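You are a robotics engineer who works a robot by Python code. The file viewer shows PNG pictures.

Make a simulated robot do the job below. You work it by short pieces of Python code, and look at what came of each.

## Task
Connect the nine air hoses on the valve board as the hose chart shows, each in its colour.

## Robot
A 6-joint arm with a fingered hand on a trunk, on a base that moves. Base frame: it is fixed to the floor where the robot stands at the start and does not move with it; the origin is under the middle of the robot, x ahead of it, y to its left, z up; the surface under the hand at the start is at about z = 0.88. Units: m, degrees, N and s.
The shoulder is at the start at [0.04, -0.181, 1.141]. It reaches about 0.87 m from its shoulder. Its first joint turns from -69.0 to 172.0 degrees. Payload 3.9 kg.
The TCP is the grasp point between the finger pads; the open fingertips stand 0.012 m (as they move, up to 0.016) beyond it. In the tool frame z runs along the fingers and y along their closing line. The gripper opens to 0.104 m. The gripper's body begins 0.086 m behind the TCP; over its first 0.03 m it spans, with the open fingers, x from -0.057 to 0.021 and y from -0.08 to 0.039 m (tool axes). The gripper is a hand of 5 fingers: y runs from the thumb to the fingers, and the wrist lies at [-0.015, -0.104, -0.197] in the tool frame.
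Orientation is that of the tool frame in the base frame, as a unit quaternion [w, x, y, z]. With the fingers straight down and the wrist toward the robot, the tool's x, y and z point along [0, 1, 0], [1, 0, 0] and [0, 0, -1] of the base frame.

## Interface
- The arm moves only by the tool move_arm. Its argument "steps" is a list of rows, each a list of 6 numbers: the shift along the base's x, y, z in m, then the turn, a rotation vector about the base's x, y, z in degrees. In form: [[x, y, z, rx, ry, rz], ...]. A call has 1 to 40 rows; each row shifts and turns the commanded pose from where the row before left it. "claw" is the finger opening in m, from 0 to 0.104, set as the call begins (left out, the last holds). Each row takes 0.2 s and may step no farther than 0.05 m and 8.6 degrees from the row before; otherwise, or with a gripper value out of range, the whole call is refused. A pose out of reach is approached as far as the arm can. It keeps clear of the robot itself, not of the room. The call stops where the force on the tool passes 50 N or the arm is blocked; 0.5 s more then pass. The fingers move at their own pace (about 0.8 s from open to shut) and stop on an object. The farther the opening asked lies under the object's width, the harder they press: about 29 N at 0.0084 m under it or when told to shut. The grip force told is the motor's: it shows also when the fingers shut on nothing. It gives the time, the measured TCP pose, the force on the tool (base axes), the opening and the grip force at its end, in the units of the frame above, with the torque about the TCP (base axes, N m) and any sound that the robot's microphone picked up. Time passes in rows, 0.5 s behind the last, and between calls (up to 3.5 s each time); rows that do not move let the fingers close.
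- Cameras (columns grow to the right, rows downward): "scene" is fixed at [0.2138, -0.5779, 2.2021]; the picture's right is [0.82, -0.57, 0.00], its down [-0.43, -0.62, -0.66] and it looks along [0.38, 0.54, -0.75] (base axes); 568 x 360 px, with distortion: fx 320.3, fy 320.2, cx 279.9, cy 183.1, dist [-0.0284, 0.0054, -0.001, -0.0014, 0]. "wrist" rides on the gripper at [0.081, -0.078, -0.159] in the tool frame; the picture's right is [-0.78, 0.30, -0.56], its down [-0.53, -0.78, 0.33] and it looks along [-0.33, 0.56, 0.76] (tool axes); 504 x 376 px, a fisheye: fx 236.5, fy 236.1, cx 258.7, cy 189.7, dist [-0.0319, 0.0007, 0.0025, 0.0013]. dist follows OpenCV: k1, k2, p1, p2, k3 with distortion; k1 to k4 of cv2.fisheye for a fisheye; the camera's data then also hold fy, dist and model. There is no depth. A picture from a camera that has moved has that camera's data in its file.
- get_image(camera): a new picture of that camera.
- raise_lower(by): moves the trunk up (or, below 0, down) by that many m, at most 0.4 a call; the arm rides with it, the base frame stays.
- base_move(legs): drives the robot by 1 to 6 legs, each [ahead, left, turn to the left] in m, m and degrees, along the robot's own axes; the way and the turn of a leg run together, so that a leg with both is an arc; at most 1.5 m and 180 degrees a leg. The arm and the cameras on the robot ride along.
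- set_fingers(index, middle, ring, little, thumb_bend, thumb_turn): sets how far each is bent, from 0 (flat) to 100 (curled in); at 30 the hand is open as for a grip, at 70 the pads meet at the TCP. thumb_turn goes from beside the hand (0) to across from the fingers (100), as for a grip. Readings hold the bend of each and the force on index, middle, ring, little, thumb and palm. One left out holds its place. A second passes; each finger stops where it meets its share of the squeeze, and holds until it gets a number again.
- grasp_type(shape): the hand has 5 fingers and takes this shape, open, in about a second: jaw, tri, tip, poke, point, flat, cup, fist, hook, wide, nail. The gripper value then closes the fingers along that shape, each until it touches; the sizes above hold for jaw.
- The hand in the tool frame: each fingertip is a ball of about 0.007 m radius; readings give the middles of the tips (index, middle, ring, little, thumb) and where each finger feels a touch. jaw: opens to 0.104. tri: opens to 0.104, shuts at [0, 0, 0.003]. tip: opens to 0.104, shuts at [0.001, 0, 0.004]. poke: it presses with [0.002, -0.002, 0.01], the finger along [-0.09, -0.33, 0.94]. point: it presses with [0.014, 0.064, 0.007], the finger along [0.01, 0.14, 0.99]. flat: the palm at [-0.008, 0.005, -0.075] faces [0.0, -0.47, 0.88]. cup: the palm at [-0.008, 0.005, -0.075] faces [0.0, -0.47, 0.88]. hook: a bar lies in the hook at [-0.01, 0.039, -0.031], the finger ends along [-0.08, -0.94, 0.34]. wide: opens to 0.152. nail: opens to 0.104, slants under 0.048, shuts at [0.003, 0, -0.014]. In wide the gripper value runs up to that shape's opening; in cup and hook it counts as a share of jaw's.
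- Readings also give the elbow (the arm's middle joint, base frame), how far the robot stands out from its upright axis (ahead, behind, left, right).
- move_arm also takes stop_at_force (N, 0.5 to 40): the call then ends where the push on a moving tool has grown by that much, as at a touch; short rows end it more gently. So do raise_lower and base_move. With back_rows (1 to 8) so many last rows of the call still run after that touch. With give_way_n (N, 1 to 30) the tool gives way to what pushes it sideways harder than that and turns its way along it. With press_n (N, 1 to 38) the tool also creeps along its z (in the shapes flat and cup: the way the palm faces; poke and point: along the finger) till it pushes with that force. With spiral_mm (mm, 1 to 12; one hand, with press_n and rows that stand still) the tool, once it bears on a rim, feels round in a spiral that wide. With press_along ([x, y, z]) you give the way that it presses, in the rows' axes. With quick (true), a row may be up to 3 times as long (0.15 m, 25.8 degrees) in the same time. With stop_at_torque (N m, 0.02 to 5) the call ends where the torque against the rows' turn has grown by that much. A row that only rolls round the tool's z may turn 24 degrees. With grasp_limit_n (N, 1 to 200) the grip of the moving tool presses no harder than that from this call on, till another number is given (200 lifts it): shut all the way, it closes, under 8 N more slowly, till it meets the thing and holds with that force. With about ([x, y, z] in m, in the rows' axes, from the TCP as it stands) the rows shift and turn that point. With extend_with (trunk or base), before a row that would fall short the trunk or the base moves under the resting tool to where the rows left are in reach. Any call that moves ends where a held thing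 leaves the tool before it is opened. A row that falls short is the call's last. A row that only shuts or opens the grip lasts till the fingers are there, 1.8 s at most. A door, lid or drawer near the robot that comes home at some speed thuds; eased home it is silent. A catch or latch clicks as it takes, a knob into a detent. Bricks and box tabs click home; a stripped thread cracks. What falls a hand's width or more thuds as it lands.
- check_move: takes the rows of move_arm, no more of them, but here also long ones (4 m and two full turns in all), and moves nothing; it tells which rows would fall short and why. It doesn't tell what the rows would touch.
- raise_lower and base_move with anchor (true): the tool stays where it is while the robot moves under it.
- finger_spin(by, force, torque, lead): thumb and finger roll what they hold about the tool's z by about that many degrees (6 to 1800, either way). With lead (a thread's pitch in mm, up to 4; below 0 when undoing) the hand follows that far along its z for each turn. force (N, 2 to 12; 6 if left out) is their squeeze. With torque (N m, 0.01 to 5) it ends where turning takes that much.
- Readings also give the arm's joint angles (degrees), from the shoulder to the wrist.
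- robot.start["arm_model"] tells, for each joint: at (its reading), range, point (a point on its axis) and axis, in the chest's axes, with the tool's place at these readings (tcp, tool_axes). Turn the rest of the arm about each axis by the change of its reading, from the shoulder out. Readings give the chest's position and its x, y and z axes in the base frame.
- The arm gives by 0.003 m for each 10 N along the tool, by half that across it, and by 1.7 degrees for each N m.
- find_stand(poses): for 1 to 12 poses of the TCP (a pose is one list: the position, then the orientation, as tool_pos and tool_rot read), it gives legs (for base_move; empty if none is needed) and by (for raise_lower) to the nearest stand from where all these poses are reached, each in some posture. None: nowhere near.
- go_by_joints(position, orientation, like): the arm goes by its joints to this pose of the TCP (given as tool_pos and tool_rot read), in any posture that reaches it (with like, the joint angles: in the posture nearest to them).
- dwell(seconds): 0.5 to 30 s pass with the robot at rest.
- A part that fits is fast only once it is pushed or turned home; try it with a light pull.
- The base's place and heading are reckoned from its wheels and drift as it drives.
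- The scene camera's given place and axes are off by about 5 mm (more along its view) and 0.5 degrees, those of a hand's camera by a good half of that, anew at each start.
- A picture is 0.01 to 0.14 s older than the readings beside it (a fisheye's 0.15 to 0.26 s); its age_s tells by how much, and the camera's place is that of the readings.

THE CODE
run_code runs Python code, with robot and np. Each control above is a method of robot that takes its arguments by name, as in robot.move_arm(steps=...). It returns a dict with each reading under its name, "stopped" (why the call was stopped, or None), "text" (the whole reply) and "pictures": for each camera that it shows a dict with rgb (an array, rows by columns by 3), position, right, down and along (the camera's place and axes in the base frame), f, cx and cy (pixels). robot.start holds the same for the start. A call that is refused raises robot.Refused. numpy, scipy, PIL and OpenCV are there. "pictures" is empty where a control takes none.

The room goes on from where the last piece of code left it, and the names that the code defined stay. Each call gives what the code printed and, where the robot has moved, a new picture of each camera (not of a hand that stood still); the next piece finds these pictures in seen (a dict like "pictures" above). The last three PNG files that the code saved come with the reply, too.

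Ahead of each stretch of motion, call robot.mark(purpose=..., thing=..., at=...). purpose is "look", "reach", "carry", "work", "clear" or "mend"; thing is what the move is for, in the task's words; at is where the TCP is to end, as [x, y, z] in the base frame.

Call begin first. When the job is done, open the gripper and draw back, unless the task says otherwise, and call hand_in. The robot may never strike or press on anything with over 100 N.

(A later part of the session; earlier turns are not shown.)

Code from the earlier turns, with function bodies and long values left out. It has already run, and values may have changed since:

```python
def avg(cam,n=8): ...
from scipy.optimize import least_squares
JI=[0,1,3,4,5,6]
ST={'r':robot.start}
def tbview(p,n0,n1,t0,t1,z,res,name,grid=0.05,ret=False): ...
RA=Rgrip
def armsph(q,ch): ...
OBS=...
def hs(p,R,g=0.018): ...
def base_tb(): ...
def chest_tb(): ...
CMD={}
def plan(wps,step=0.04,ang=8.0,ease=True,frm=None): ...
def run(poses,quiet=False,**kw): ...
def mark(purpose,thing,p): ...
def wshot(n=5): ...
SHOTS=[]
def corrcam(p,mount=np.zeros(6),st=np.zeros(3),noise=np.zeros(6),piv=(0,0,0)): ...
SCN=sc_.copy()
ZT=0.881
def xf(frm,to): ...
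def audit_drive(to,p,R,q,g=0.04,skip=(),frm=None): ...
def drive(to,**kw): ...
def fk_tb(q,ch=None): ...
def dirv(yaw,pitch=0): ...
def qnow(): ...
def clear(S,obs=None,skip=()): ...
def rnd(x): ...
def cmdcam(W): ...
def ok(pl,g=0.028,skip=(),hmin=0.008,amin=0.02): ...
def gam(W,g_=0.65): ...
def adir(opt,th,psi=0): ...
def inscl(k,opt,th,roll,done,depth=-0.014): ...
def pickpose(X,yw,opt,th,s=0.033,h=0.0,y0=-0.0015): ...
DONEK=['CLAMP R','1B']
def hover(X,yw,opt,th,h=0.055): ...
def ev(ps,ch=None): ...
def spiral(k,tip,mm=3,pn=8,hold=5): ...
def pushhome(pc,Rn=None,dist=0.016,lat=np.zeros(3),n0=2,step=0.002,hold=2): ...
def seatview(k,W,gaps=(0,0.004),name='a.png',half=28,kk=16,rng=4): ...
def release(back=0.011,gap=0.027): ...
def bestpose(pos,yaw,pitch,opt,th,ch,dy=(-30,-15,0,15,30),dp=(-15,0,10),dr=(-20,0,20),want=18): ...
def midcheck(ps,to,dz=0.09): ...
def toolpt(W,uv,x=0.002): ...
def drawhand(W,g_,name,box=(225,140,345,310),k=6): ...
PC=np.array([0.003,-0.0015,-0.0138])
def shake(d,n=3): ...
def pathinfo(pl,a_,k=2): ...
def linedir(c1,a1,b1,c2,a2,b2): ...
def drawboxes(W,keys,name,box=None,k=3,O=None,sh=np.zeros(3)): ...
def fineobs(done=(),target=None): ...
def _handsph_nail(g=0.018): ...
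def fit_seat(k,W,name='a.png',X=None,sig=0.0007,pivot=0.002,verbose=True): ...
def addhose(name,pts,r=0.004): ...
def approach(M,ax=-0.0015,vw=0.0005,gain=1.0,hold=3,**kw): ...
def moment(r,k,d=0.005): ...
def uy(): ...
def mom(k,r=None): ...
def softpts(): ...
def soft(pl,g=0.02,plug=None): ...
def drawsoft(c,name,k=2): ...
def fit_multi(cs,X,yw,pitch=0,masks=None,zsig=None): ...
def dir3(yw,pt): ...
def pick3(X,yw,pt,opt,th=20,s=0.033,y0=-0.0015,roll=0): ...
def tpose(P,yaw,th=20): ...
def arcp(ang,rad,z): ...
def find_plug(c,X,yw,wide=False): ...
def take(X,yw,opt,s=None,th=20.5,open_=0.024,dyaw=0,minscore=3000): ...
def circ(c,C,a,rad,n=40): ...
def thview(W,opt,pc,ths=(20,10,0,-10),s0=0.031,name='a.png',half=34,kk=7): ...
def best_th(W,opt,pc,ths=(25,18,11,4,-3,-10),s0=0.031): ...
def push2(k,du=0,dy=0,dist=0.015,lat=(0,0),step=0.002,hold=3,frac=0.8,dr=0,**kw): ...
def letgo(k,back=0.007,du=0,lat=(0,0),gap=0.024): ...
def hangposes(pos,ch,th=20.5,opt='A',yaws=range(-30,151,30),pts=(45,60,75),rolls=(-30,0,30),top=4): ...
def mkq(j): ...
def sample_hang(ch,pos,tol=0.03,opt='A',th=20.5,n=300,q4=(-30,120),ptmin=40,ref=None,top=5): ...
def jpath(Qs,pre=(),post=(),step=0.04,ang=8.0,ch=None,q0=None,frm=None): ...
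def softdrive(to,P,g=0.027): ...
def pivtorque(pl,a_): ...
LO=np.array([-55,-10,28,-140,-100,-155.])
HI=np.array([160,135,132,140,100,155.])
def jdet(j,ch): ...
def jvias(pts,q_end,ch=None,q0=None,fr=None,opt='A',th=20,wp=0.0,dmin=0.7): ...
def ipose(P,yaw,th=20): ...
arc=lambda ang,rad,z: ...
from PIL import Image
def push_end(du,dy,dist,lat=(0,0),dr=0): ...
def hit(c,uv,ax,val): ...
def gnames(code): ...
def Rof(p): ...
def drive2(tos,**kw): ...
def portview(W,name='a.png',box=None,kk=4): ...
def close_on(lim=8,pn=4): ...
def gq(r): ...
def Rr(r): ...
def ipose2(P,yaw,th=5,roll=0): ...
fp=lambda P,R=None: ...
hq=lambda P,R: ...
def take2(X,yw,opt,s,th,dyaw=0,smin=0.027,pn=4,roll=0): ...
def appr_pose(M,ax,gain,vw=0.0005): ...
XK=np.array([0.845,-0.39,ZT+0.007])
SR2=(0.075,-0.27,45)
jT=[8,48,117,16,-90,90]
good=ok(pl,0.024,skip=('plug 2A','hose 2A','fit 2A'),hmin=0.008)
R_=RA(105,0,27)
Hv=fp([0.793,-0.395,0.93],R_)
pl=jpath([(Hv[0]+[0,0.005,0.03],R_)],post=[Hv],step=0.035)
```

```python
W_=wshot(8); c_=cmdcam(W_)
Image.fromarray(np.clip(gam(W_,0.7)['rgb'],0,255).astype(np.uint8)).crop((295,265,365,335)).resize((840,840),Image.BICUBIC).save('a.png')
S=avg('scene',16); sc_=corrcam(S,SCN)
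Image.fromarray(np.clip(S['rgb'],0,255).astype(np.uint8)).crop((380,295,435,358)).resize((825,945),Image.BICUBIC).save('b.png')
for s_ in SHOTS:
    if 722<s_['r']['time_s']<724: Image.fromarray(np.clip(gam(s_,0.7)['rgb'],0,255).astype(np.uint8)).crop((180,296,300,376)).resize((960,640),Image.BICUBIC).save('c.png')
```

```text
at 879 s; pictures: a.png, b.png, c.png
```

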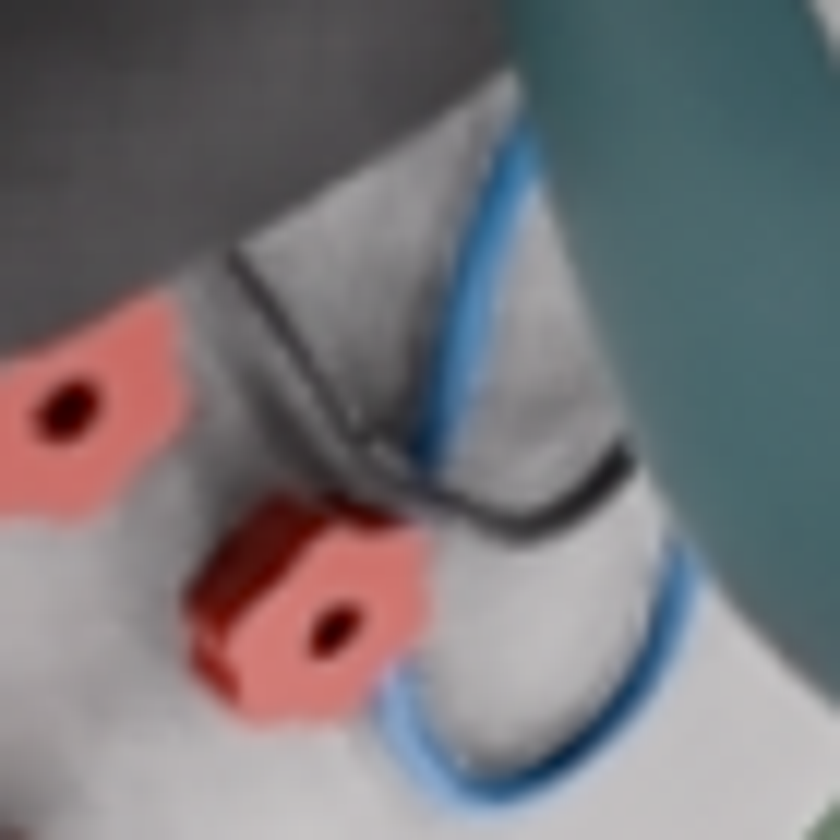

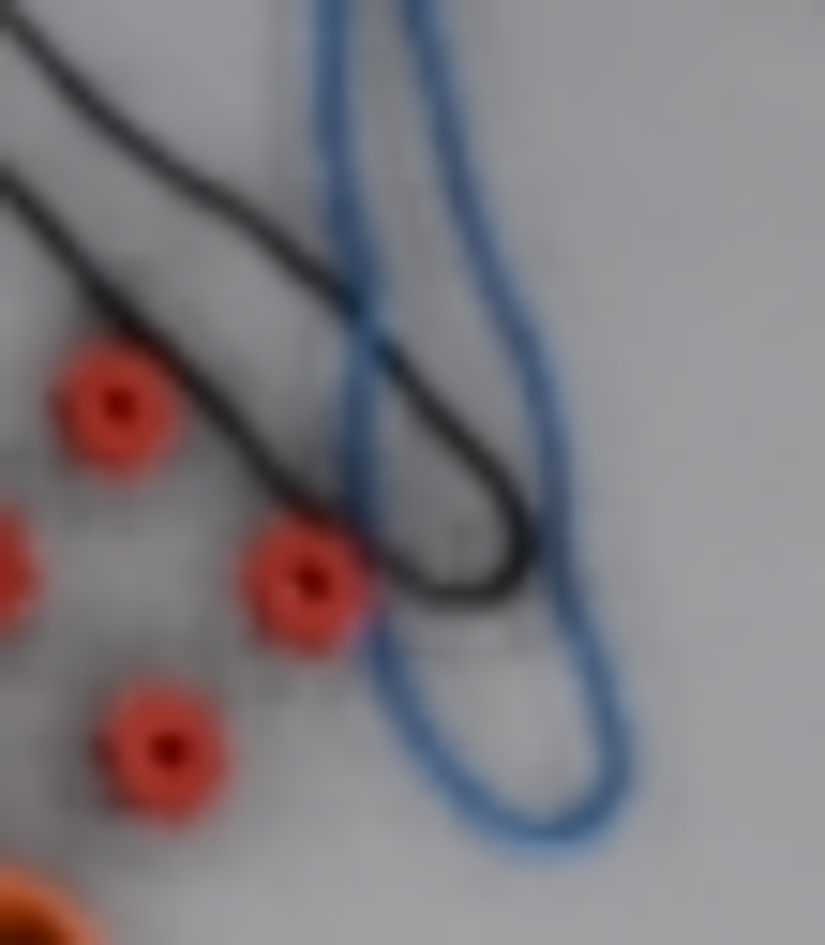

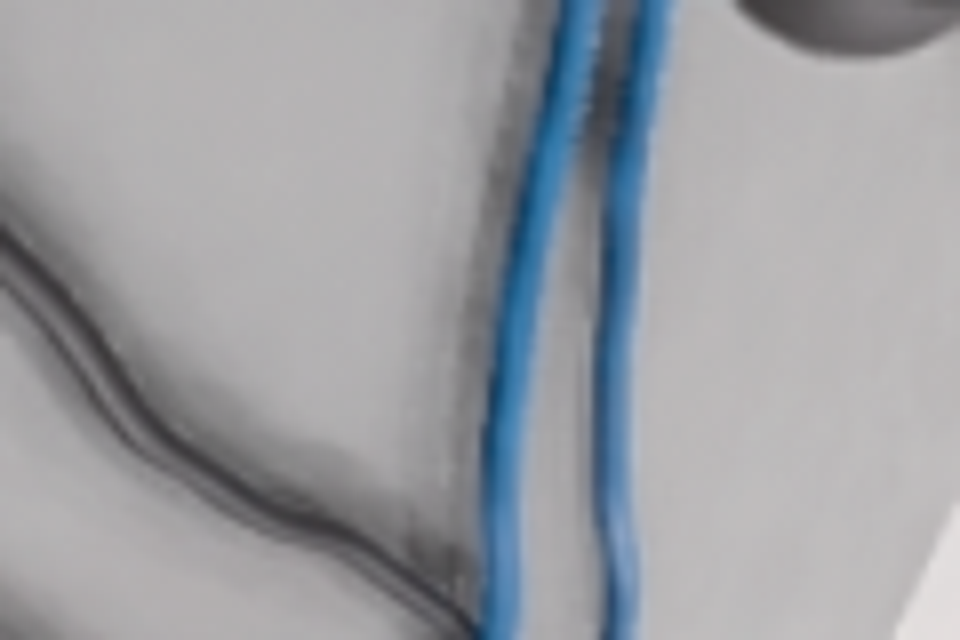

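```python
D=list(DONEK)
for kk,done in (('4B',D+['4A']),('3A',D+['4A']),('3A',D+['4A','4B']),('STOP L',D+['STOP R']),('STOP L',D),('STOP R',D),('STOP R',D+['STOP L'])):
    for opt,th in (('A',21),('A',28),('B',30)):
        rs=list(range(-45,106,15)); v=[inscl(kk,opt,th,ro_,done,depth=-0.018) for ro_ in rs]; b=int(np.argmax([x[0] for x in v]))
        print(kk,done[len(D):],opt,th,[int(1000*x[0]) for x in v],rs[b],v[b][1:])
```

```text
4B ['4A'] A 21 [-19, -12, -10, -15, -15, -6, -11, -18, -17, -6, -20] 30 ('plug 4A', 6)
4B ['4A'] A 28 [-7, -10, -11, -7, -1, -3, -10, -6, -5, -5, -21] 15 ('gauge', 20)
4B ['4A'] B 30 [-10, -12, -7, -20, -31, -12, -6, -21, -51, -45, -49] 45 ('hose CLAMP L', 7)
3A ['4A'] A 21 [-6, -4, -7, -6, -3, -11, -7, -1, -3, -18, -13] 60 ('hose 4A', 15)
3A ['4A'] A 28 [-5, -4, -7, -7, -2, -12, -6, -5, -6, -6, -3] 15 ('plug 4A', 8)
3A ['4A'] B 30 [-9, -12, -5, -7, -8, -24, -29, -4, -19, -48, -56] 60 ('hose 4A', 6)
3A ['4A', '4B'] A 21 [-6, -4, -7, -6, -3, -11, -7, -1, -3, -18, -13] 60 ('hose 4A', 15)
3A ['4A', '4B'] A 28 [-5, -4, -7, -7, -2, -12, -6, -5, -6, -6, -6] 15 ('plug 4A', 8)
3A ['4A', '4B'] B 30 [-9, -12, -5, -7, -8, -24, -29, -4, -19, -48, -56] 60 ('hose 4A', 6)
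STOP L ['STOP R'] A 21 [-28, -14, -19, -38, -39, -17, 0, -3, -14, -9, -18] 45 ('hose GATE L', 18)
STOP L ['STOP R'] A 28 [-32, -23, -27, -43, -36, -8, 2, 14, 0, 8, -4] 60 ('cap GATE R', 20)
STOP L ['STOP R'] B 30 [-30, -20, -20, -7, -20, -12, 0, -19, -51, -46, -49] 45 ('hose STOP R', 18)
STOP L [] A 21 [-28, -14, -19, -38, -39, -17, 0, -3, -14, -9, -18] 45 ('hose GATE L', 18)
STOP L [] A 28 [-32, -23, -27, -43, -36, -8, 2, 14, 0, 8, -4] 60 ('cap GATE R', 20)
STOP L [] B 30 [-30, -20, -20, -7, -20, -12, 2, -1, -51, -46, -49] 45 ('hose 1A', 19)
STOP R [] A 21 [-19, -4, -11, -1, -11, -17, 0, 10, -7, -18, -20] 60 ('reg', 20)
STOP R [] A 28 [-38, -10, 1, 1, -7, -8, 2, 21, 12, -3, -7] 60 ('reg', 20)
STOP R [] B 30 [-1, -20, -20, -7, 0, -17, -33, -32, -51, -46, -49] 15 ('plug GATE R', 14)
STOP R ['STOP L'] A 21 [-19, -4, -11, -1, -11, -17, 0, 10, -7, -18, -20] 60 ('reg', 20)
STOP R ['STOP L'] A 28 [-38, -10, 1, 1, -7, -8, 2, 21, 12, -3, -7] 60 ('reg', 20)
STOP R ['STOP L'] B 30 [-1, -20, -20, -7, 0, -17, -33, -32, -51, -46, -49] 15 ('plug GATE R', 14)
at 879 s; pictures: none, as the robot has not moved
```

```python
for k_ in ('bars','plate','knobs','orange','sp4','cab'):
    OBS[k_]=(OBS[k_][0]+[0.003,0.02,0],)+OBS[k_][1:]
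DRIFT=np.array([0.003,0.02,0])
f_=np.array(ST['r']['fingertips'][0]); print(f_, ST['r']['fingertips'][4])
w=[fp([0.796,-0.378,0.905]),fp([0.796,-0.378,0.8895])]
w2=[fp([0.84,-0.381,0.8895]),fp([0.888,-0.395,0.8895],RA(105,0,20))]; ev(w2)
pl=plan(w,step=0.014); pl+=plan(w2,step=0.016,frm=pl[-1])
if ok(pl,0.075,skip=('table','bars')):
    print([round((p+R@np.array(ST['r']['fingertips'][4]))[2],3) for p,R in pl[3:]])
    mark('work','push the black hose plugs away from the white bars',pl[-1][0])
    r=run(pl,stop_at_force=8)
    W_=wshot(4); c_=cmdcam(W_)
    tbview(gam(c_,0.7),0.72,0.98,-0.60,-0.26,ZT+0.006,0.0003,'b.png',grid=0.02)
```

```text
[0.     0.0448 0.0032] [0.0, -0.0449, 0.003]
26 ([39, 43, 46, 32, -83, 1], (0.114, 'plate', 2)) (0.019, 'bars', 4)
-99 None (0.027, 'table', 1)
rows 12 ikerr 0.002 jump 13 margin (14, 11, [58, 42, 16, 25, -65, -12]) arm (0.09, 'plate', 2, 4) hand (0.068, 'wallB', 2, 11) end [58, 42, 16, 25, -65, -12]
NOT OK ['every row is in reach']
at 879 s; pictures: scene, wrist
```

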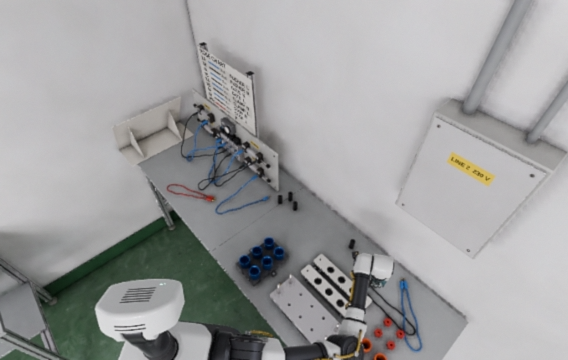

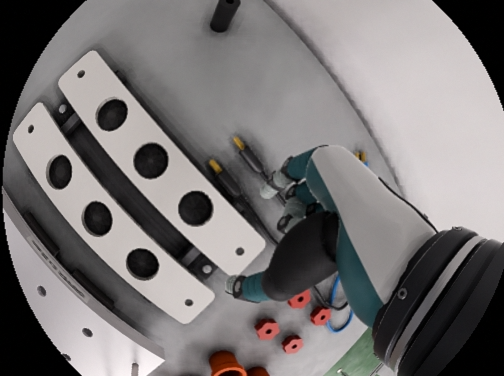

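```python
w2=[fp([0.83,-0.38,0.8895],RA(103,0,25)),fp([0.865,-0.387,0.8895],RA(98,0,23)),fp([0.886,-0.394,0.8895],RA(95,0,15))]; ev(w2)
pl=plan(w,step=0.014); pl+=plan(w2,step=0.016,frm=pl[-1])
g_=ok(pl,0.075,skip=('table','bars'))
print([(p+R@np.array([0,-0.045,0.003])).round(3).tolist() for p,R in pl[3:]])
```

```text
31 ([30, 45, 58, 36, -84, 9], (0.097, 'plate', 2)) (0.011, 'bars', 4)
20 ([42, 42, 40, 29, -77, 5], (0.122, 'plate', 2)) (0.027, 'table', 1)
27 ([35, 44, 47, 30, -70, 12], (0.105, 'plate', 2)) (0.026, 'table', 1)
rows 12 ikerr 0.000 jump 8 margin (25, 0, [18, 54, 75, 48, -90, 17]) arm (0.09, 'plate', 2, 5) hand (0.071, 'wallB', 2, 11) end [35, 44, 47, 30, -70, 12]
[[0.719, -0.399, 0.935], [0.719, -0.399, 0.93], [0.727, -0.398, 0.93], [0.741, -0.398, 0.928], [0.755, -0.398, 0.927], [0.769, -0.398, 0.926], [0.783, -0.398, 0.925], [0.795, -0.4, 0.917], [0.8, -0.402, 0.913]]
at 879 s; pictures: scene, wrist
```

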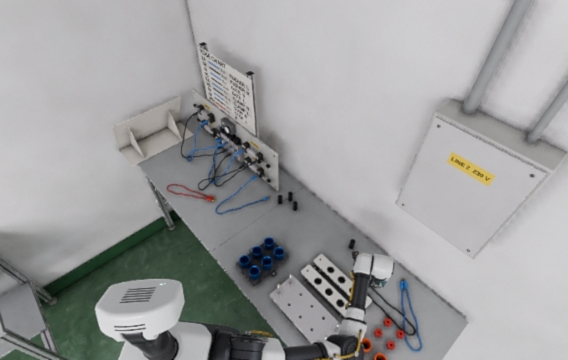

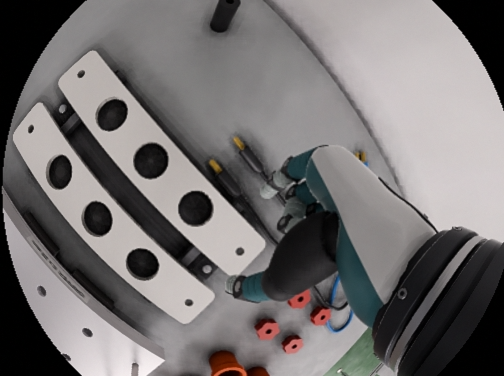

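```python
if g_:
    mark('work','push the black hose plugs away from the white bars',pl[-1][0])
    r=run(pl)
    W_=wshot(4); c_=cmdcam(W_)
    tbview(gam(c_,0.7),0.72,0.98,-0.60,-0.26,ZT+0.006,0.0003,'b.png',grid=0.02)
```

```text
t 881.5 stop: None | tcp [ 0.8438 -0.3983  0.9049] err mm [ 0.1 -0.6  0.7] [-0.   0.3  0.2] | F [ 0.7 -0.1 -0.4] gap 0.0726 grip 0.2 ff [0.1, 0.0, 0.1, 0.1, 0.0, 0.0]
at 882 s; pictures: scene, wrist, b.png
```

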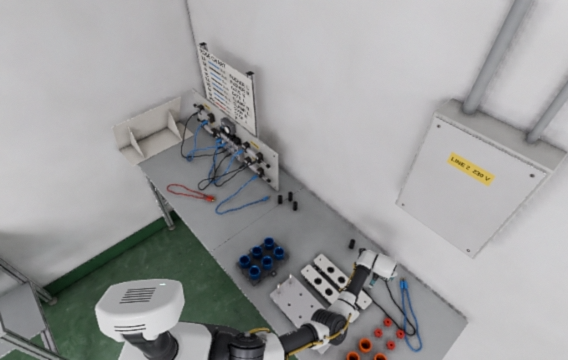

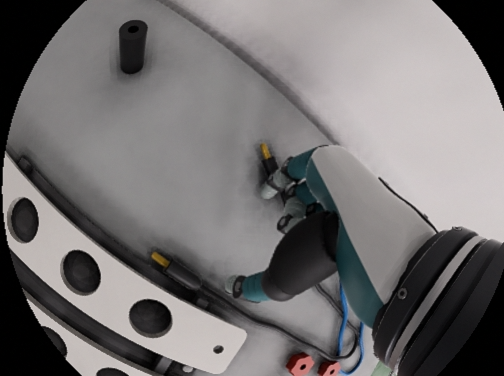

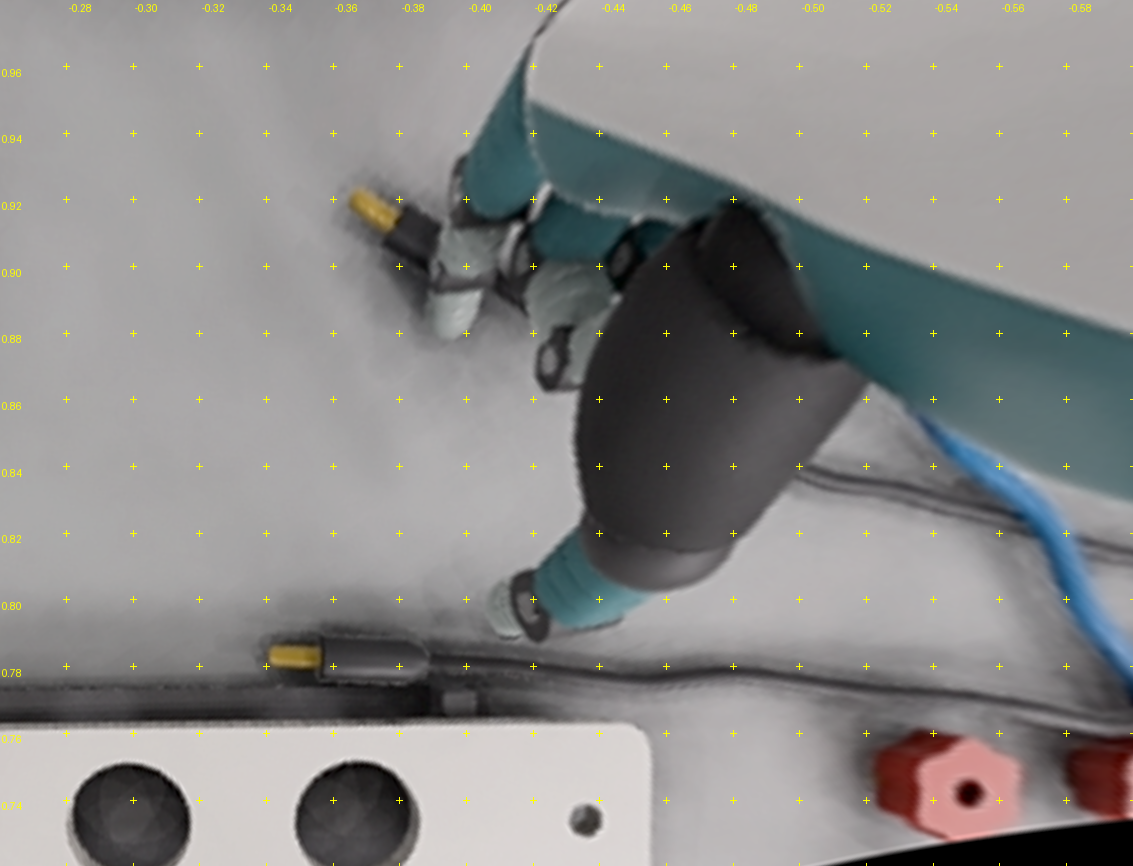

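```python
R_=RA(100,0,24)
w=[fp([0.878,-0.398,0.912],RA(96,0,17)),fp([0.80,-0.445,0.925]),fp([0.765,-0.466,0.912]),fp([0.765,-0.466,0.8885])]
w2=[fp([0.795,-0.455,0.8885]),fp([0.817,-0.425,0.8885]),fp([0.824,-0.385,0.8885])]; ev(w+w2)
pl=plan(w,step=0.025); pl+=plan(w2,step=0.014,frm=pl[-1])
if ok(pl,0.075,skip=('table','bars')):
    print(min((p+R@np.array([0,-0.045,0.003]))[2] for p,R in pl))
    r=run(pl,hold=1)
    W_=wshot(4); c_=cmdcam(W_); X,yw,sc=find_plug(c_,np.array([0.838,-0.375,ZT+0.007]),85,wide=True)
    tbview(gam(c_,0.7),0.72,0.98,-0.60,-0.26,ZT+0.006,0.0003,'b.png',grid=0.02)
```

```text
32 ([34, 46, 52, 33, -75, 12], (0.11, 'plate', 2)) (0.046, 'bars', 5)
36 ([6, 65, 78, 59, -78, 23], (0.139, 'cab', 6)) (0.031, 'bars', 0)
-99 None (0.018, 'bars', 1)
48 ([-17, 76, 85, 70, -60, 32], (0.125, 'plate', 7)) (0.003, 'bars', 1)
40 ([4, 62, 74, 57, -74, 21], (0.129, 'plate', 5)) (-0.004, 'bars', 0)
34 ([18, 53, 66, 46, -80, 15], (0.109, 'plate', 2)) (0.007, 'bars', 4)
31 ([25, 47, 63, 38, -83, 15], (0.092, 'plate', 2)) (0.007, 'bars', 4)
rows 18 ikerr 0.001 jump 25 margin (32, 17, [25, 47, 63, 38, -83, 15]) arm (0.092, 'plate', 2, 17) hand (0.031, 'orange', 5, 8) end [25, 47, 63, 38, -83, 15]
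NOT OK ["would fall short: row 7 (row 7: the arm can't take that pose from this posture; short by 0.003 m and 0.0 degrees; another posture of the arm reaches the last pose; with extend_with the robot looks for a place from which the rows are in reach)"]
at 882 s; pictures: scene, wrist
```

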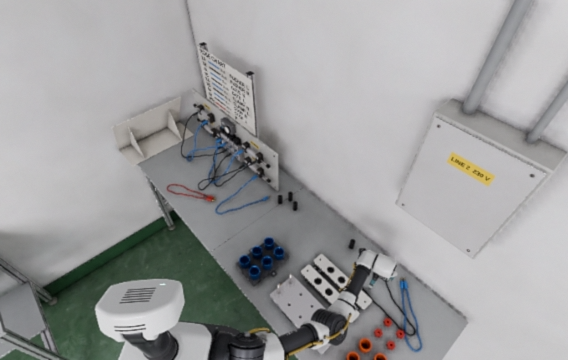

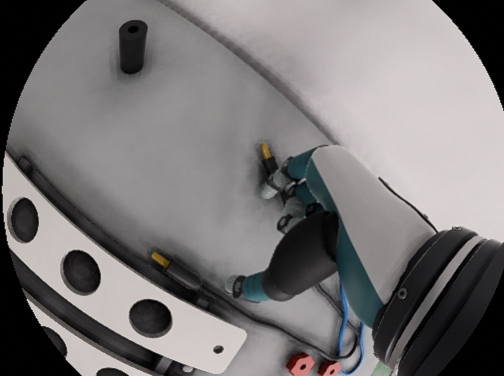

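```python
R_=RA(96,-10,25)
w=[fp([0.878,-0.398,0.912],RA(96,-2,17)),fp([0.80,-0.445,0.922]),fp([0.765,-0.466,0.91]),fp([0.765,-0.466,0.8885])]
w2=[fp([0.795,-0.455,0.8885]),fp([0.817,-0.425,0.8885],RA(96,-6,24)),fp([0.824,-0.385,0.8885],RA(95,-2,22))]; ev(w+w2)
pl=plan(w,step=0.025); pl+=plan(w2,step=0.014,frm=pl[-1])
if ok(pl,0.075,skip=('table','bars')):
    print(min((p+R@np.array([0,-0.045,0.003]))[2] for p,R in pl))
    r=run(pl,hold=1)
    W_=wshot(4); c_=cmdcam(W_); X,yw,sc=find_plug(c_,np.array([0.838,-0.375,ZT+0.007]),85,wide=True)
    tbview(gam(c_,0.7),0.72,0.98,-0.60,-0.26,ZT+0.006,0.0003,'b.png',grid=0.02)
```

```text
32 ([34, 45, 52, 30, -76, 12], (0.108, 'plate', 2)) (0.046, 'bars', 5)
27 ([13, 57, 77, 42, -88, 22], (0.126, 'plate', 2)) (0.028, 'bars', 0)
39 ([-9, 70, 89, 56, -76, 34], (0.139, 'plate', 7)) (0.014, 'bars', 1)
38 ([-6, 65, 86, 51, -77, 31], (0.121, 'plate', 7)) (-0.001, 'bars', 1)
31 ([10, 55, 75, 41, -83, 21], (0.112, 'plate', 4)) (-0.005, 'bars', 0)
31 ([20, 50, 67, 37, -83, 18], (0.095, 'plate', 2)) (0.007, 'bars', 4)
32 ([23, 46, 67, 35, -83, 22], (0.085, 'plate', 2)) (0.005, 'bars', 4)
rows 18 ikerr 0.000 jump 11 margin (28, 4, [16, 55, 74, 40, -87, 20]) arm (0.085, 'plate', 2, 17) hand (0.038, 'orange', 5, 8) end [23, 46, 67, 35, -83, 22]
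0.9223249958965918
t 885.5 stop: None | tcp [ 0.7839 -0.3881  0.9092] err mm [0.1 0.3 1. ] [-0.2 -0.1 -0.1] | F [ 1.4 -0.6  2.2] gap 0.0746 grip 0.1 ff [1.4, 0.0, 0.1, 0.1, 0.0, 0.0]
    {'touch': [[0.0026, 0.0506, 0.0113], None, None, None, None]}
plug [ 0.8455 -0.3838  0.888 ] yaw 63.3 score 1856
at 886 s; pictures: scene, wrist, b.png
```

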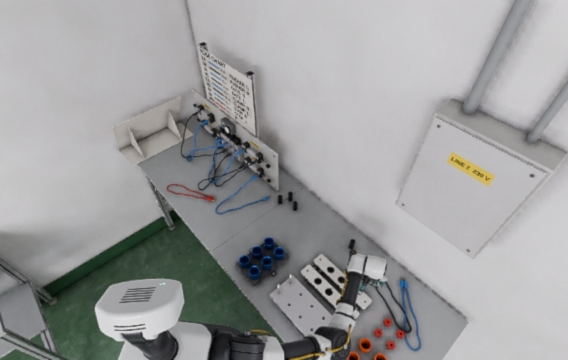

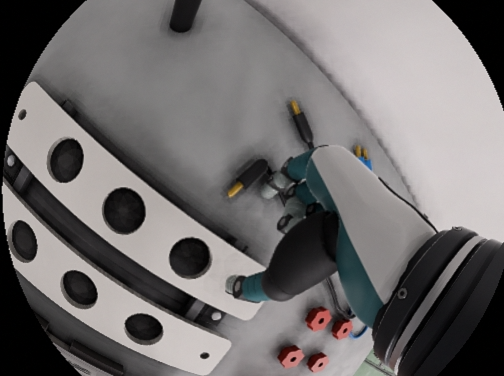

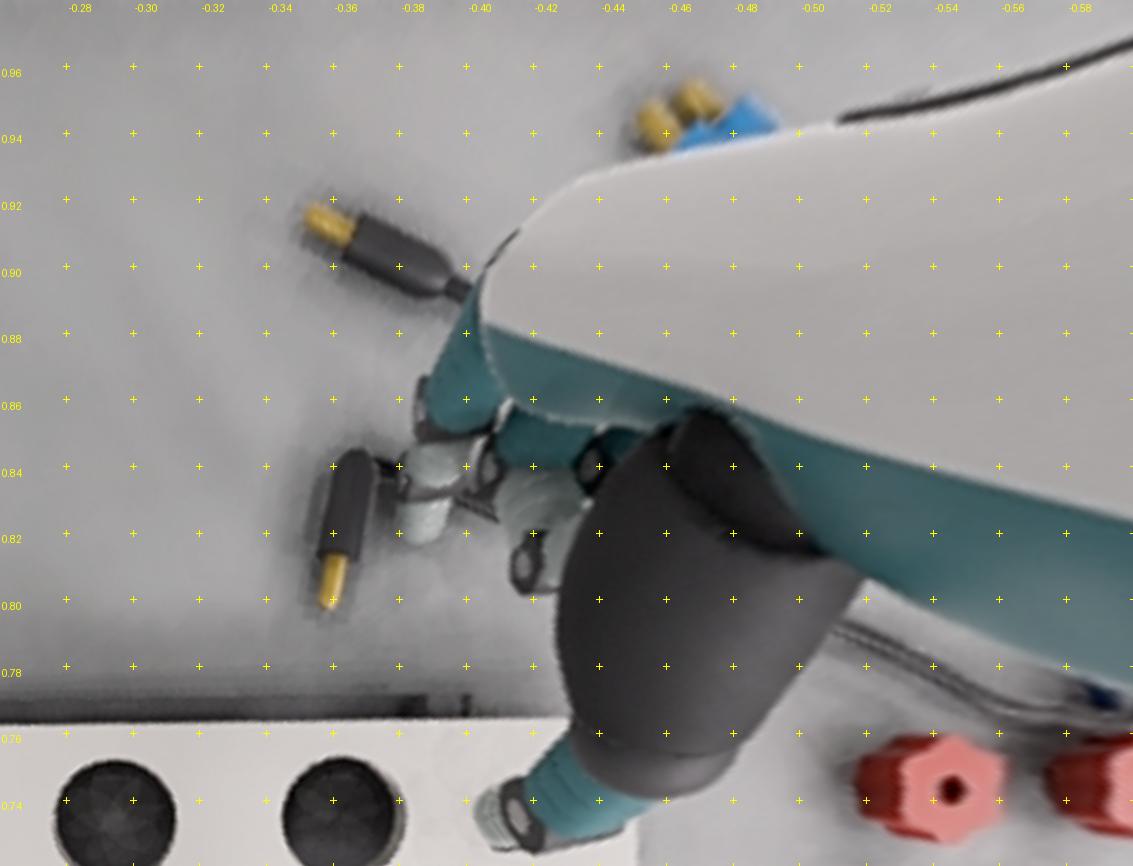

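```python
X,yw,sc=find_plug(c_,np.array([0.826,-0.364,ZT+0.007]),170); rear=X-dirv(yw)*0.017
R_=RA(95,-2,22)
sw=[fp(arc(a_,r_,0.0088)) for a_,r_ in [(200,0.036),(170,0.038),(140,0.038),(118,0.038),(100,0.038)]]
pl=plan(sw,step=0.011)
if ok(pl,0.075,skip=('table','bars')):
    r=run(pl,hold=1)
    W_=wshot(4); c_=cmdcam(W_); X,yw,sc=find_plug(c_,np.r_[(rear+dirv(85)*0.017)[:2],ZT+0.007],85,wide=True)
    tbview(gam(c_,0.7),0.74,0.94,-0.46,-0.26,ZT+0.006,0.00025,'b.png',grid=0.02)
```

```text
plug [ 0.8256 -0.3641  0.888 ] yaw 167.6 score 5040
rows 9 ikerr 0.000 jump 4 margin (29, 4, [22, 43, 73, 32, -86, 26]) arm (0.071, 'plate', 2, 5) hand (0.082, 'sp4', 2, 8) end [33, 38, 60, 25, -84, 20]
t 887.8 stop: None | tcp [ 0.7949 -0.3342  0.91  ] err mm [-0.5 -0.5  0.5] [-0.2  0.2 -0.1] | F [ 0.3  0.3 -0.4] gap 0.0731 grip 0.1 ff [0.0, 0.0, 0.1, 0.0, 0.1, 0.0]
plug [ 0.8534 -0.3463  0.888 ] yaw 97.4 score 1710
at 888 s; pictures: scene, wrist, b.png
```

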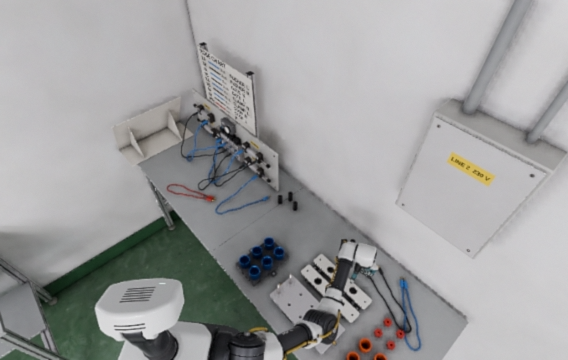

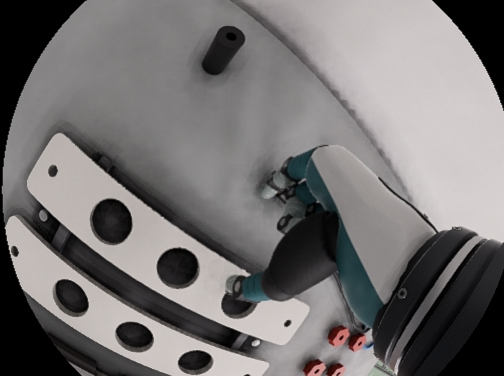

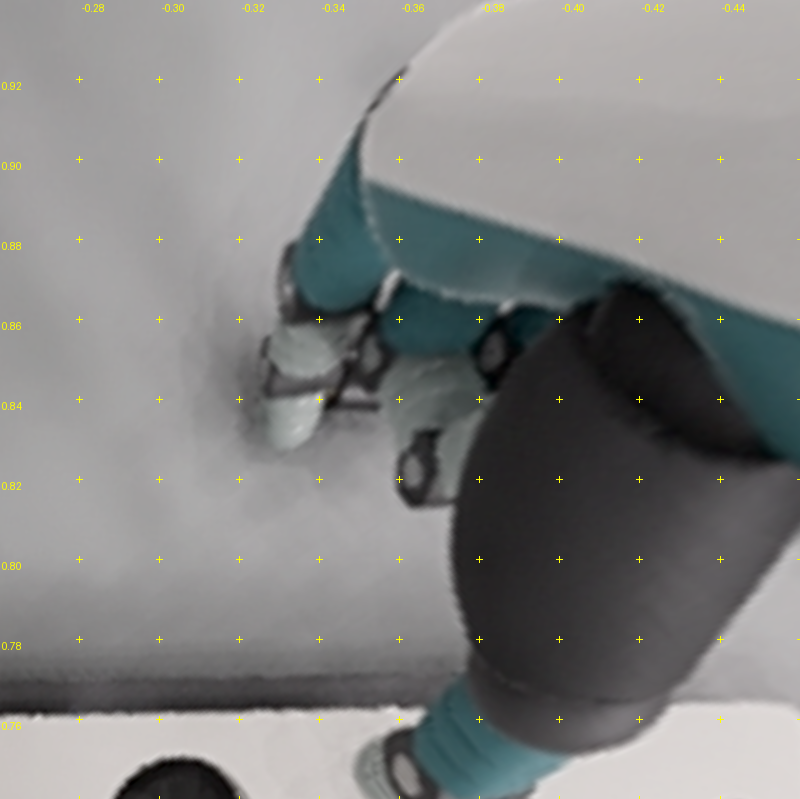

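```python
Xg=np.array([0.845,-0.352,ZT+0.007]); Hv=hover(Xg,88,'A',21,h=0.04); ev([Hv])
pl=plan([(CMD['p']+[0,0,0.018],CMD['R']),Hv],step=0.025)
if ok(pl,0.024,skip=('table',)):
    mark('reach','black hose plug for 4B',pickpose(Xg,88,'A',21)[0])
    r=run(pl,claw=0.024,hold=1)
    W_=wshot(4); c_=cmdcam(W_); X,yw,sc=find_plug(c_,Xg,88,wide=True)
    tbview(gam(c_,0.7),0.74,0.94,-0.46,-0.26,ZT+0.006,0.00025,'b.png',grid=0.02)
```

```text
50 ([10, 52, 71, 45, -46, 41], (0.084, 'plate', 4)) (0.031, 'bars', 5)
rows 6 ikerr 0.000 jump 11 margin (29, 0, [33, 39, 62, 26, -86, 20]) arm (0.08, 'plate', 2, 1) hand (0.024, 'bars', 4, 0) end [10, 52, 71, 45, -46, 41]
t 889.6 stop: None | tcp [ 0.8449 -0.3594  0.9146] err mm [-1.4  0.4  0.5] [0.3 0.  0.2] | F [-0.6  0.1  0.4] gap 0.0234 grip 0.0 ff [0.0, 0.1, 0.1, 0.0, 0.0, 0.0]
plug [ 0.8433 -0.3564  0.888 ] yaw 87.0 score 4395
at 890 s; pictures: scene, wrist, b.png
```

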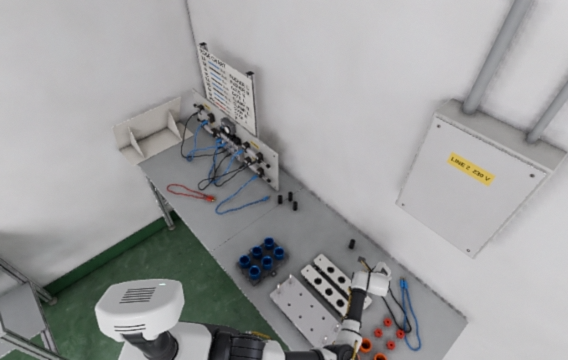

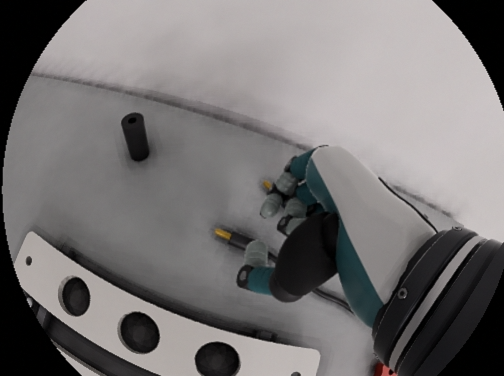

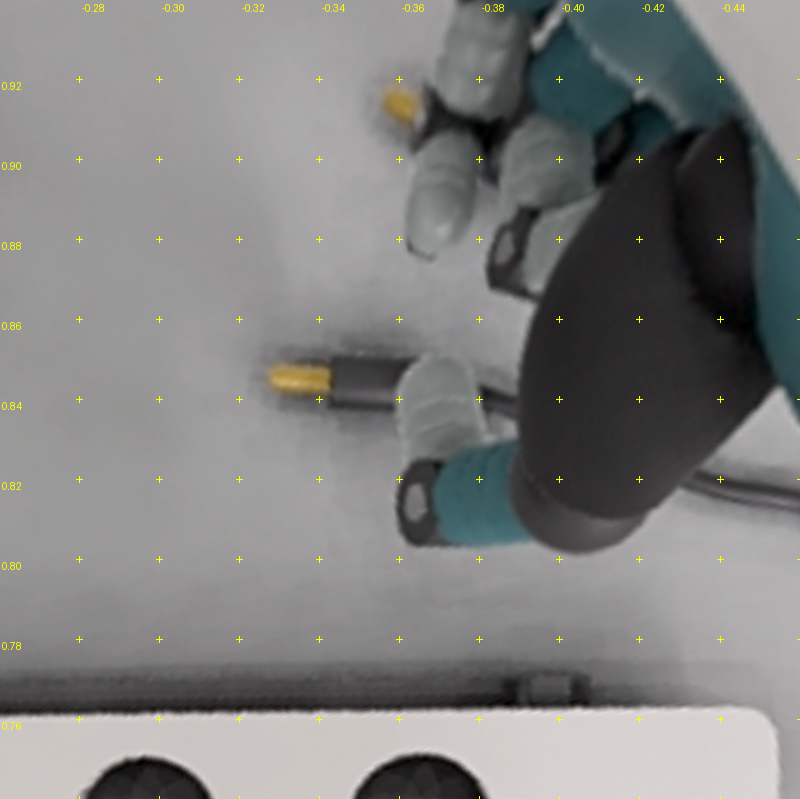

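```python
r=take2(X,yw,'A',0.034,24,pn=5)
```

```text
rows 4 ikerr 0.000 jump 2 margin (56, 3, [11, 48, 65, 47, -41, 37]) arm (0.052, 'plate', 5, 3) hand (0.014, 'bars', 6, 3) end [11, 48, 65, 47, -41, 37]
t 890.8 stop: None | tcp [ 0.8453 -0.3571  0.876 ] err mm [ 0.5 -0.6 -1.3] [-0.  -0.1  0.2] | F [-0.4  0.   0.6] gap 0.0245 grip 0.1 ff [0.0, 0.0, 0.0, 0.0, 0.0, 0.1]
plug [ 0.8424 -0.3559  0.888 ] yaw 89.1 score 5469
s 0.0347 lat -0.0009
t 891.8 stop: None | tcp [ 0.8451 -0.3586  0.8735] err mm None None | F [-0.1 -0.2  4.8] gap 0.0242 grip 0.1 ff [0.6, 0.0, 0.0, 0.0, 4.1, 0.0]
    {'mean force': [-0.17, -0.28, 1.87], 'touch': [[-0.0024, 0.0203, -0.0081], None, None, None, [-0.0021, -0.0225, -0.0078]]}
pinch z 0.8872
t 893.6 stop: None | tcp [ 0.8443 -0.3584  0.8734] err mm [-0.8  0.2 -0.1] [ 0.1 -0.1 -0. ] | F [-0.7 -0.2  4.3] gap 0.0098 grip 8.0 ff [8.0, 0.0, 0.0, 0.0, 9.3, 0.0]
    {'mean force': [-0.07, -0.32, 4.19], 'touch': [[0.0034, 0.0073, -0.0141], None, None, None, [0.0026, -0.0089, -0.0138]]}
893.6 gap 9.8 F 8.0 | tipz -14.5 -16.0 touchz -14.1 -13.8 dy 16.2 tips dy 23.7
at 894 s; pictures: scene, wrist, b.png
```

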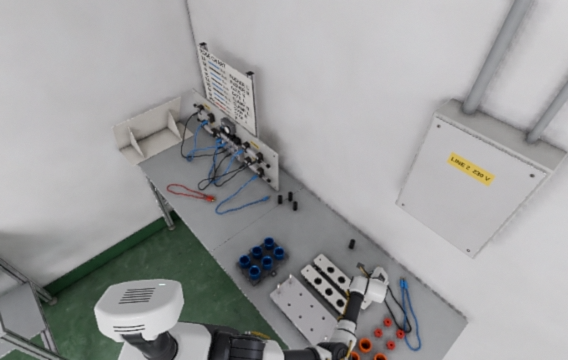

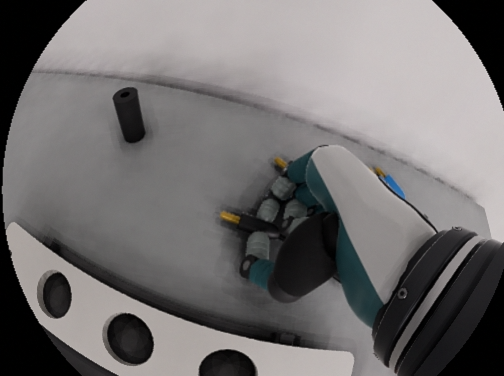

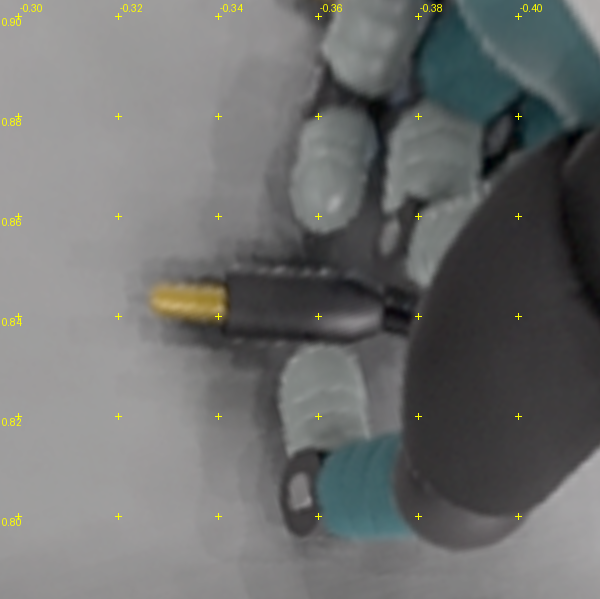

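```python
aA=adir('A',24)
for S_ in ((0.07,-0.25,44),(0.07,-0.5,44),(0.07,-0.62,44)):
    print(S_); sample_hang(xf(base_tb(),S_)(*chest_tb()),[0.77,-0.66,1.55],opt='A',th=24,n=50,q4=(-60,140),top=4)
```

```text
(0.07, -0.25, 44)
   (np.float64(0.0), [94, 89, 49, 86, -87, 83], [0.77, -0.66, 1.55], 65)
   (np.float64(0.0), [74, 64, 75, -30, -95, 127], [0.77, -0.66, 1.55], 55)
   (np.float64(0.0), [51, 83, 84, -5, -97, 128], [0.77, -0.66, 1.55], 55)
   (np.float64(0.0), [59, 103, 43, 119, -74, 68], [0.77, -0.66, 1.55], 70)
(0.07, -0.5, 44)
   (np.float64(0.0), [71, 41, 97, -30, -97, 96], [0.77, -0.66, 1.55], 55)
   (np.float64(0.0), [21, 78, 103, -30, -70, -145], [0.77, -0.66, 1.55], 56)
   (np.float64(0.0), [11, 115, 112, 32, -90, -142], [0.77, -0.66, 1.55], 57)
   (np.float64(0.0), [85, 71, 47, 116, -87, 31], [0.77, -0.66, 1.55], 62)
(0.07, -0.62, 44)
   (np.float64(0.0), [43, 83, 107, 52, -54, 108], [0.77, -0.66, 1.55], 55)
   (np.float64(0.0), [23, 74, 104, -21, -34, -135], [0.77, -0.66, 1.55], 55)
   (np.float64(0.0), [20, 90, 113, 10, -50, -145], [0.77, -0.66, 1.55], 55)
   (np.float64(0.0), [37, 75, 112, 16, -56, 120], [0.77, -0.66, 1.55], 55)
at 894 s; pictures: none, as the robot has not moved
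```

```python
ch=chest_tb()
o=sample_hang(ch,[0.765,-0.655,1.54],opt='A',th=24,n=25,q4=(80,130),ref=np.array([64,90,65,115,-80,70]),top=3)
jH=o[0][1]; print(jdet(jH,ch),jdet(qnow()[JI],ch))
pre=[(CMD['p']+[0,0,0.025],CMD['R'])]
vs=jvias([[0.825,-0.41,0.98],[0.805,-0.50,1.10],[0.785,-0.60,1.21],[0.77,-0.65,1.37]],jH,opt='A',th=24,wp=6,fr=[0.15,0.35,0.55,0.78])
plH=jpath(vs+[jH],pre=pre,step=0.035); print(ok(plH,0.008,skip=('table',))); pathinfo(plH,aA,2); print(pivtorque(plH,aA))
```

```text
(np.float64(0.04), [65, 101, 49, 106, -79, 70], [0.765, -0.655, 1.54], 65)
   (np.float64(1.67), [53, 78, 83, -15, -98, 122], [0.767, -0.655, 1.542], 54)
   (np.float64(5.17), [6, 94, 69, -22, -97, -137], [0.767, -0.655, 1.541], 54)
0.3699145293870085 -1.5726633074408751
[[-15, 54, 74, 71, 24, 67], [-15, 56, 66, 71, 62, 74], [-4, 60, 53, 79, 84, 81], [31, 63, 46, 84, 94, 52]] [np.float64(0.7), np.float64(1.56), np.float64(1.39), np.float64(1.08)]
rows 46 ikerr 0.000 jump 10 margin (21, 24, [34, 64, 47, 85, 94, 52]) arm (-0.012, 'plate', 7, 6) hand (-0.013, 'orange', 19, 7) end [65, 101, 49, 106, -79, 70]
NOT OK ['would fall short: row 39, 40 (row 39: joint 6 at its end (1 is at the shoulder); short by 0.005 m and 2.0 degrees; another posture of the arm reaches the last pose; with extend_with the robot looks for a place from which the rows are in reach)']
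False
[ 0.843 -0.361  0.908] yaw 87 pitch 0 | [ 0.829 -0.355  0.9  ] yaw 83 pitch 14 | [ 0.819 -0.367  0.903] yaw 77 pitch 29 | [ 0.82  -0.39   0.928] yaw 73 pitch 43 | [ 0.826 -0.409  0.98 ] yaw 78 pitch 57 | [ 0.826 -0.437  1.037] yaw 98 pitch 66 | [ 0.814 -0.483  1.084] yaw 127 pitch 66 | [ 0.8   -0.53   1.129] yaw 148 pitch 61 | [ 0.793 -0.576  1.177] yaw 160 pitch 54 | [ 0.786 -0.608  1.232] yaw 164 pitch 44 | [ 0.784 -0.62   1.283] yaw 159 pitch 38 | [ 0.78  -0.633  1.33 ] yaw 153 pitch 36 | [ 0.769 -0.659  1.384] yaw 152 pitch 35 | [ 0.764 -0.697  1.442] yaw 160 pitch 34 | [ 0.773 -0.737  1.498] yaw 168 pitch 36 | [ 0.794 -0.77   1.556] yaw 179 pitch 40 | [ 0.817 -0.78   1.597] yaw -171 pitch 47 | [ 0.835 -0.772  1.62 ] yaw -163 pitch 56 | [ 0.845 -0.752  1.627] yaw -154 pitch 65 | [ 0.844 -0.726  1.621] yaw -142 pitch 75 | [ 0.833 -0.698  1.603] yaw -98 pitch 86 | [ 0.809 -0.674  1.577] yaw 12 pitch 80 | [ 0.774 -0.656  1.545] yaw 27 pitch 67 | [ 0.766 -0.653  1.538] yaw 29 pitch 64 | 
[1.0, 0.99, 0.97, 0.93, 0.87, 0.8, 0.72, 0.63, 0.52, 0.41, 0.29, 0.18, 0.06, -0.05, -0.16, -0.27, -0.37, -0.48, -0.58, -0.66, -0.72, -0.76, -0.79, -0.8, -0.82, -0.82, -0.82, -0.81, -0.79, -0.78, -0.75, -0.72, -0.68, -0.62, -0.56, -0.5, -0.42, -0.34, -0.25, -0.16, -0.07, 0.02, 0.1, 0.18, 0.26, 0.28]
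at 894 s; pictures: scene, wrist
```

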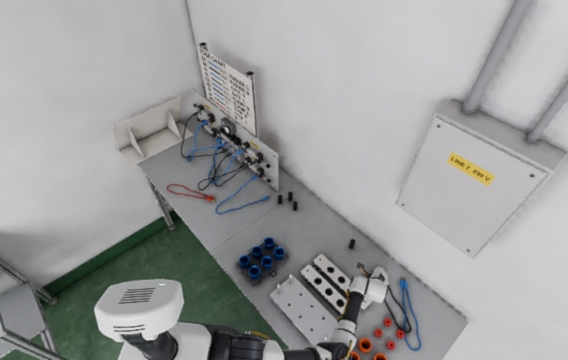

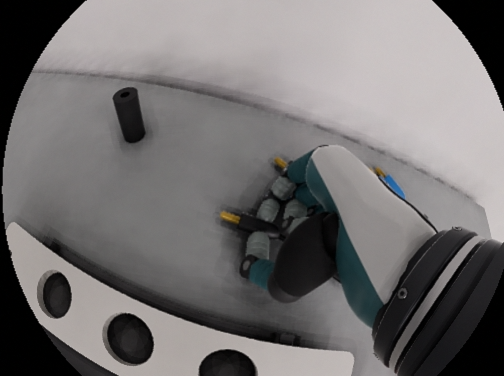

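```python
def hang2(ch,pos,seeds,a0,ptmin=55,dmax=-0.7,ref=None,wr=1/100):
    out=[]
    for j0 in seeds:
        j0=np.array(j0,float)
        def f(j):
            p,R=fk_tb(mkq(j),ch)[:2]
            return np.r_[(p+R@PC-pos)/0.008,max(0,np.sin(np.radians(ptmin))-(R@a0)[2])*25,np.maximum(0,j-HI)/2,np.maximum(0,LO-j)/2,max(0,jdet(j,ch)-dmax)*10,(j-(j0 if ref is None else ref))*wr]
        s_=least_squares(f,j0,max_nfev=40); p,R=fk_tb(mkq(s_.x),ch)[:2]; a_=R@a0
        out.append((round(float(s_.cost),2),s_.x.round().astype(int).tolist(),(p+R@PC).round(3).tolist(),'yaw %d pitch %d det %.2f'%(np.degrees(np.arctan2(a_[1],a_[0])),np.degrees(np.arcsin(a_[2])),jdet(s_.x,ch)),rnd(clear(hs(p,R,0.008)))[:2],rnd(clear(armsph(mkq(s_.x),ch)))[:2]))
    for x in sorted(out): print('  ',x)
    return sorted(out)
print(jdet([64,73,78,122,-97,66],ch),jdet([46,71,118,120,-59,86],ch))
seeds=[[64,73,78,122,-97,66],[85,71,47,116,-87,31],[71,41,97,-30,-97,96],[43,83,107,52,-54,108]]
for S_ in ((0.07,-0.25,44),(0.07,-0.5,44),(0.07,-0.65,44),(0.07,-0.45,25)):
    print(S_); o=hang2(xf(base_tb(),S_)(*chest_tb()),np.array([0.765,-0.655,1.54]),seeds,aA)
```

```text
-1.409519987044488 -0.8328222264202592
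(0.07, -0.25, 44)
   (0.08, [66, 66, 76, -35, -95, 117], [0.765, -0.655, 1.54], 'yaw -29 pitch 54 det -1.24', (0.123, 'cab'), (0.184, 'cab'))
   (1.65, [126, 69, 47, 30, -101, 43], [0.77, -0.657, 1.544], 'yaw 57 pitch 53 det -0.64', (0.115, 'cab'), (0.292, 'cab'))
   (13.04, [81, 90, 27, 134, -77, 31], [0.767, -0.65, 1.545], 'yaw -152 pitch 71 det -0.20', (0.096, 'cab'), (0.203, 'cab'))
   (13.07, [81, 90, 27, 134, -84, 79], [0.767, -0.65, 1.546], 'yaw -44 pitch 54 det -0.20', (0.09, 'cab'), (0.202, 'cab'))
(0.07, -0.5, 44)
   (0.0, [69, 40, 99, -31, -98, 97], [0.765, -0.655, 1.54], 'yaw 12 pitch 54 det -2.03', (0.136, 'cab'), (0.255, 'plate'))
   (0.0, [84, 71, 47, 116, -89, 31], [0.765, -0.655, 1.54], 'yaw 155 pitch 60 det -1.04', (0.091, 'cab'), (0.161, 'wallB'))
   (0.03, [70, 80, 64, 114, -82, 69], [0.765, -0.655, 1.54], 'yaw 76 pitch 70 det -0.84', (0.093, 'cab'), (0.204, 'wallB'))
   (0.24, [72, 79, 78, 91, -89, 89], [0.765, -0.655, 1.54], 'yaw 55 pitch 54 det -0.70', (0.106, 'cab'), (0.257, 'wallB'))
(0.07, -0.65, 44)
   (0.01, [84, 55, 49, 116, -85, 31], [0.765, -0.655, 1.54], 'yaw 173 pitch 62 det -1.70', (0.079, 'cab'), (0.119, 'wallB'))
   (0.02, [54, 69, 105, 57, -65, 106], [0.765, -0.655, 1.54], 'yaw 75 pitch 61 det -0.70', (0.113, 'cab'), (0.291, 'cab'))
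   (0.02, [72, 24, 100, -24, -94, 96], [0.765, -0.655, 1.54], 'yaw 30 pitch 57 det -2.54', (0.132, 'cab'), (0.26, 'orange'))
   (0.04, [72, 62, 66, 114, -76, 70], [0.765, -0.655, 1.54], 'yaw 78 pitch 79 det -1.84', (0.086, 'cab'), (0.151, 'wallB'))
(0.07, -0.45, 25)
   (0.03, [51, 60, 100, 54, -47, 110], [0.765, -0.655, 1.54], 'yaw 56 pitch 78 det -1.03', (0.118, 'cab'), (0.289, 'orange'))
   (0.03, [74, 22, 93, -21, -89, 96], [0.765, -0.655, 1.54], 'yaw 15 pitch 57 det -2.96', (0.135, 'cab'), (0.256, 'plate'))
   (0.03, [84, 51, 45, 113, -78, 32], [0.765, -0.655, 1.54], 'yaw 160 pitch 68 det -1.60', (0.096, 'cab'), (0.198, 'wallB'))
   (0.08, [73, 55, 62, 112, -70, 71], [0.765, -0.655, 1.54], 'yaw 4 pitch 81 det -1.97', (0.094, 'cab'), (0.224, 'wallB'))
at 894 s; pictures: none, as the robot has not moved
```

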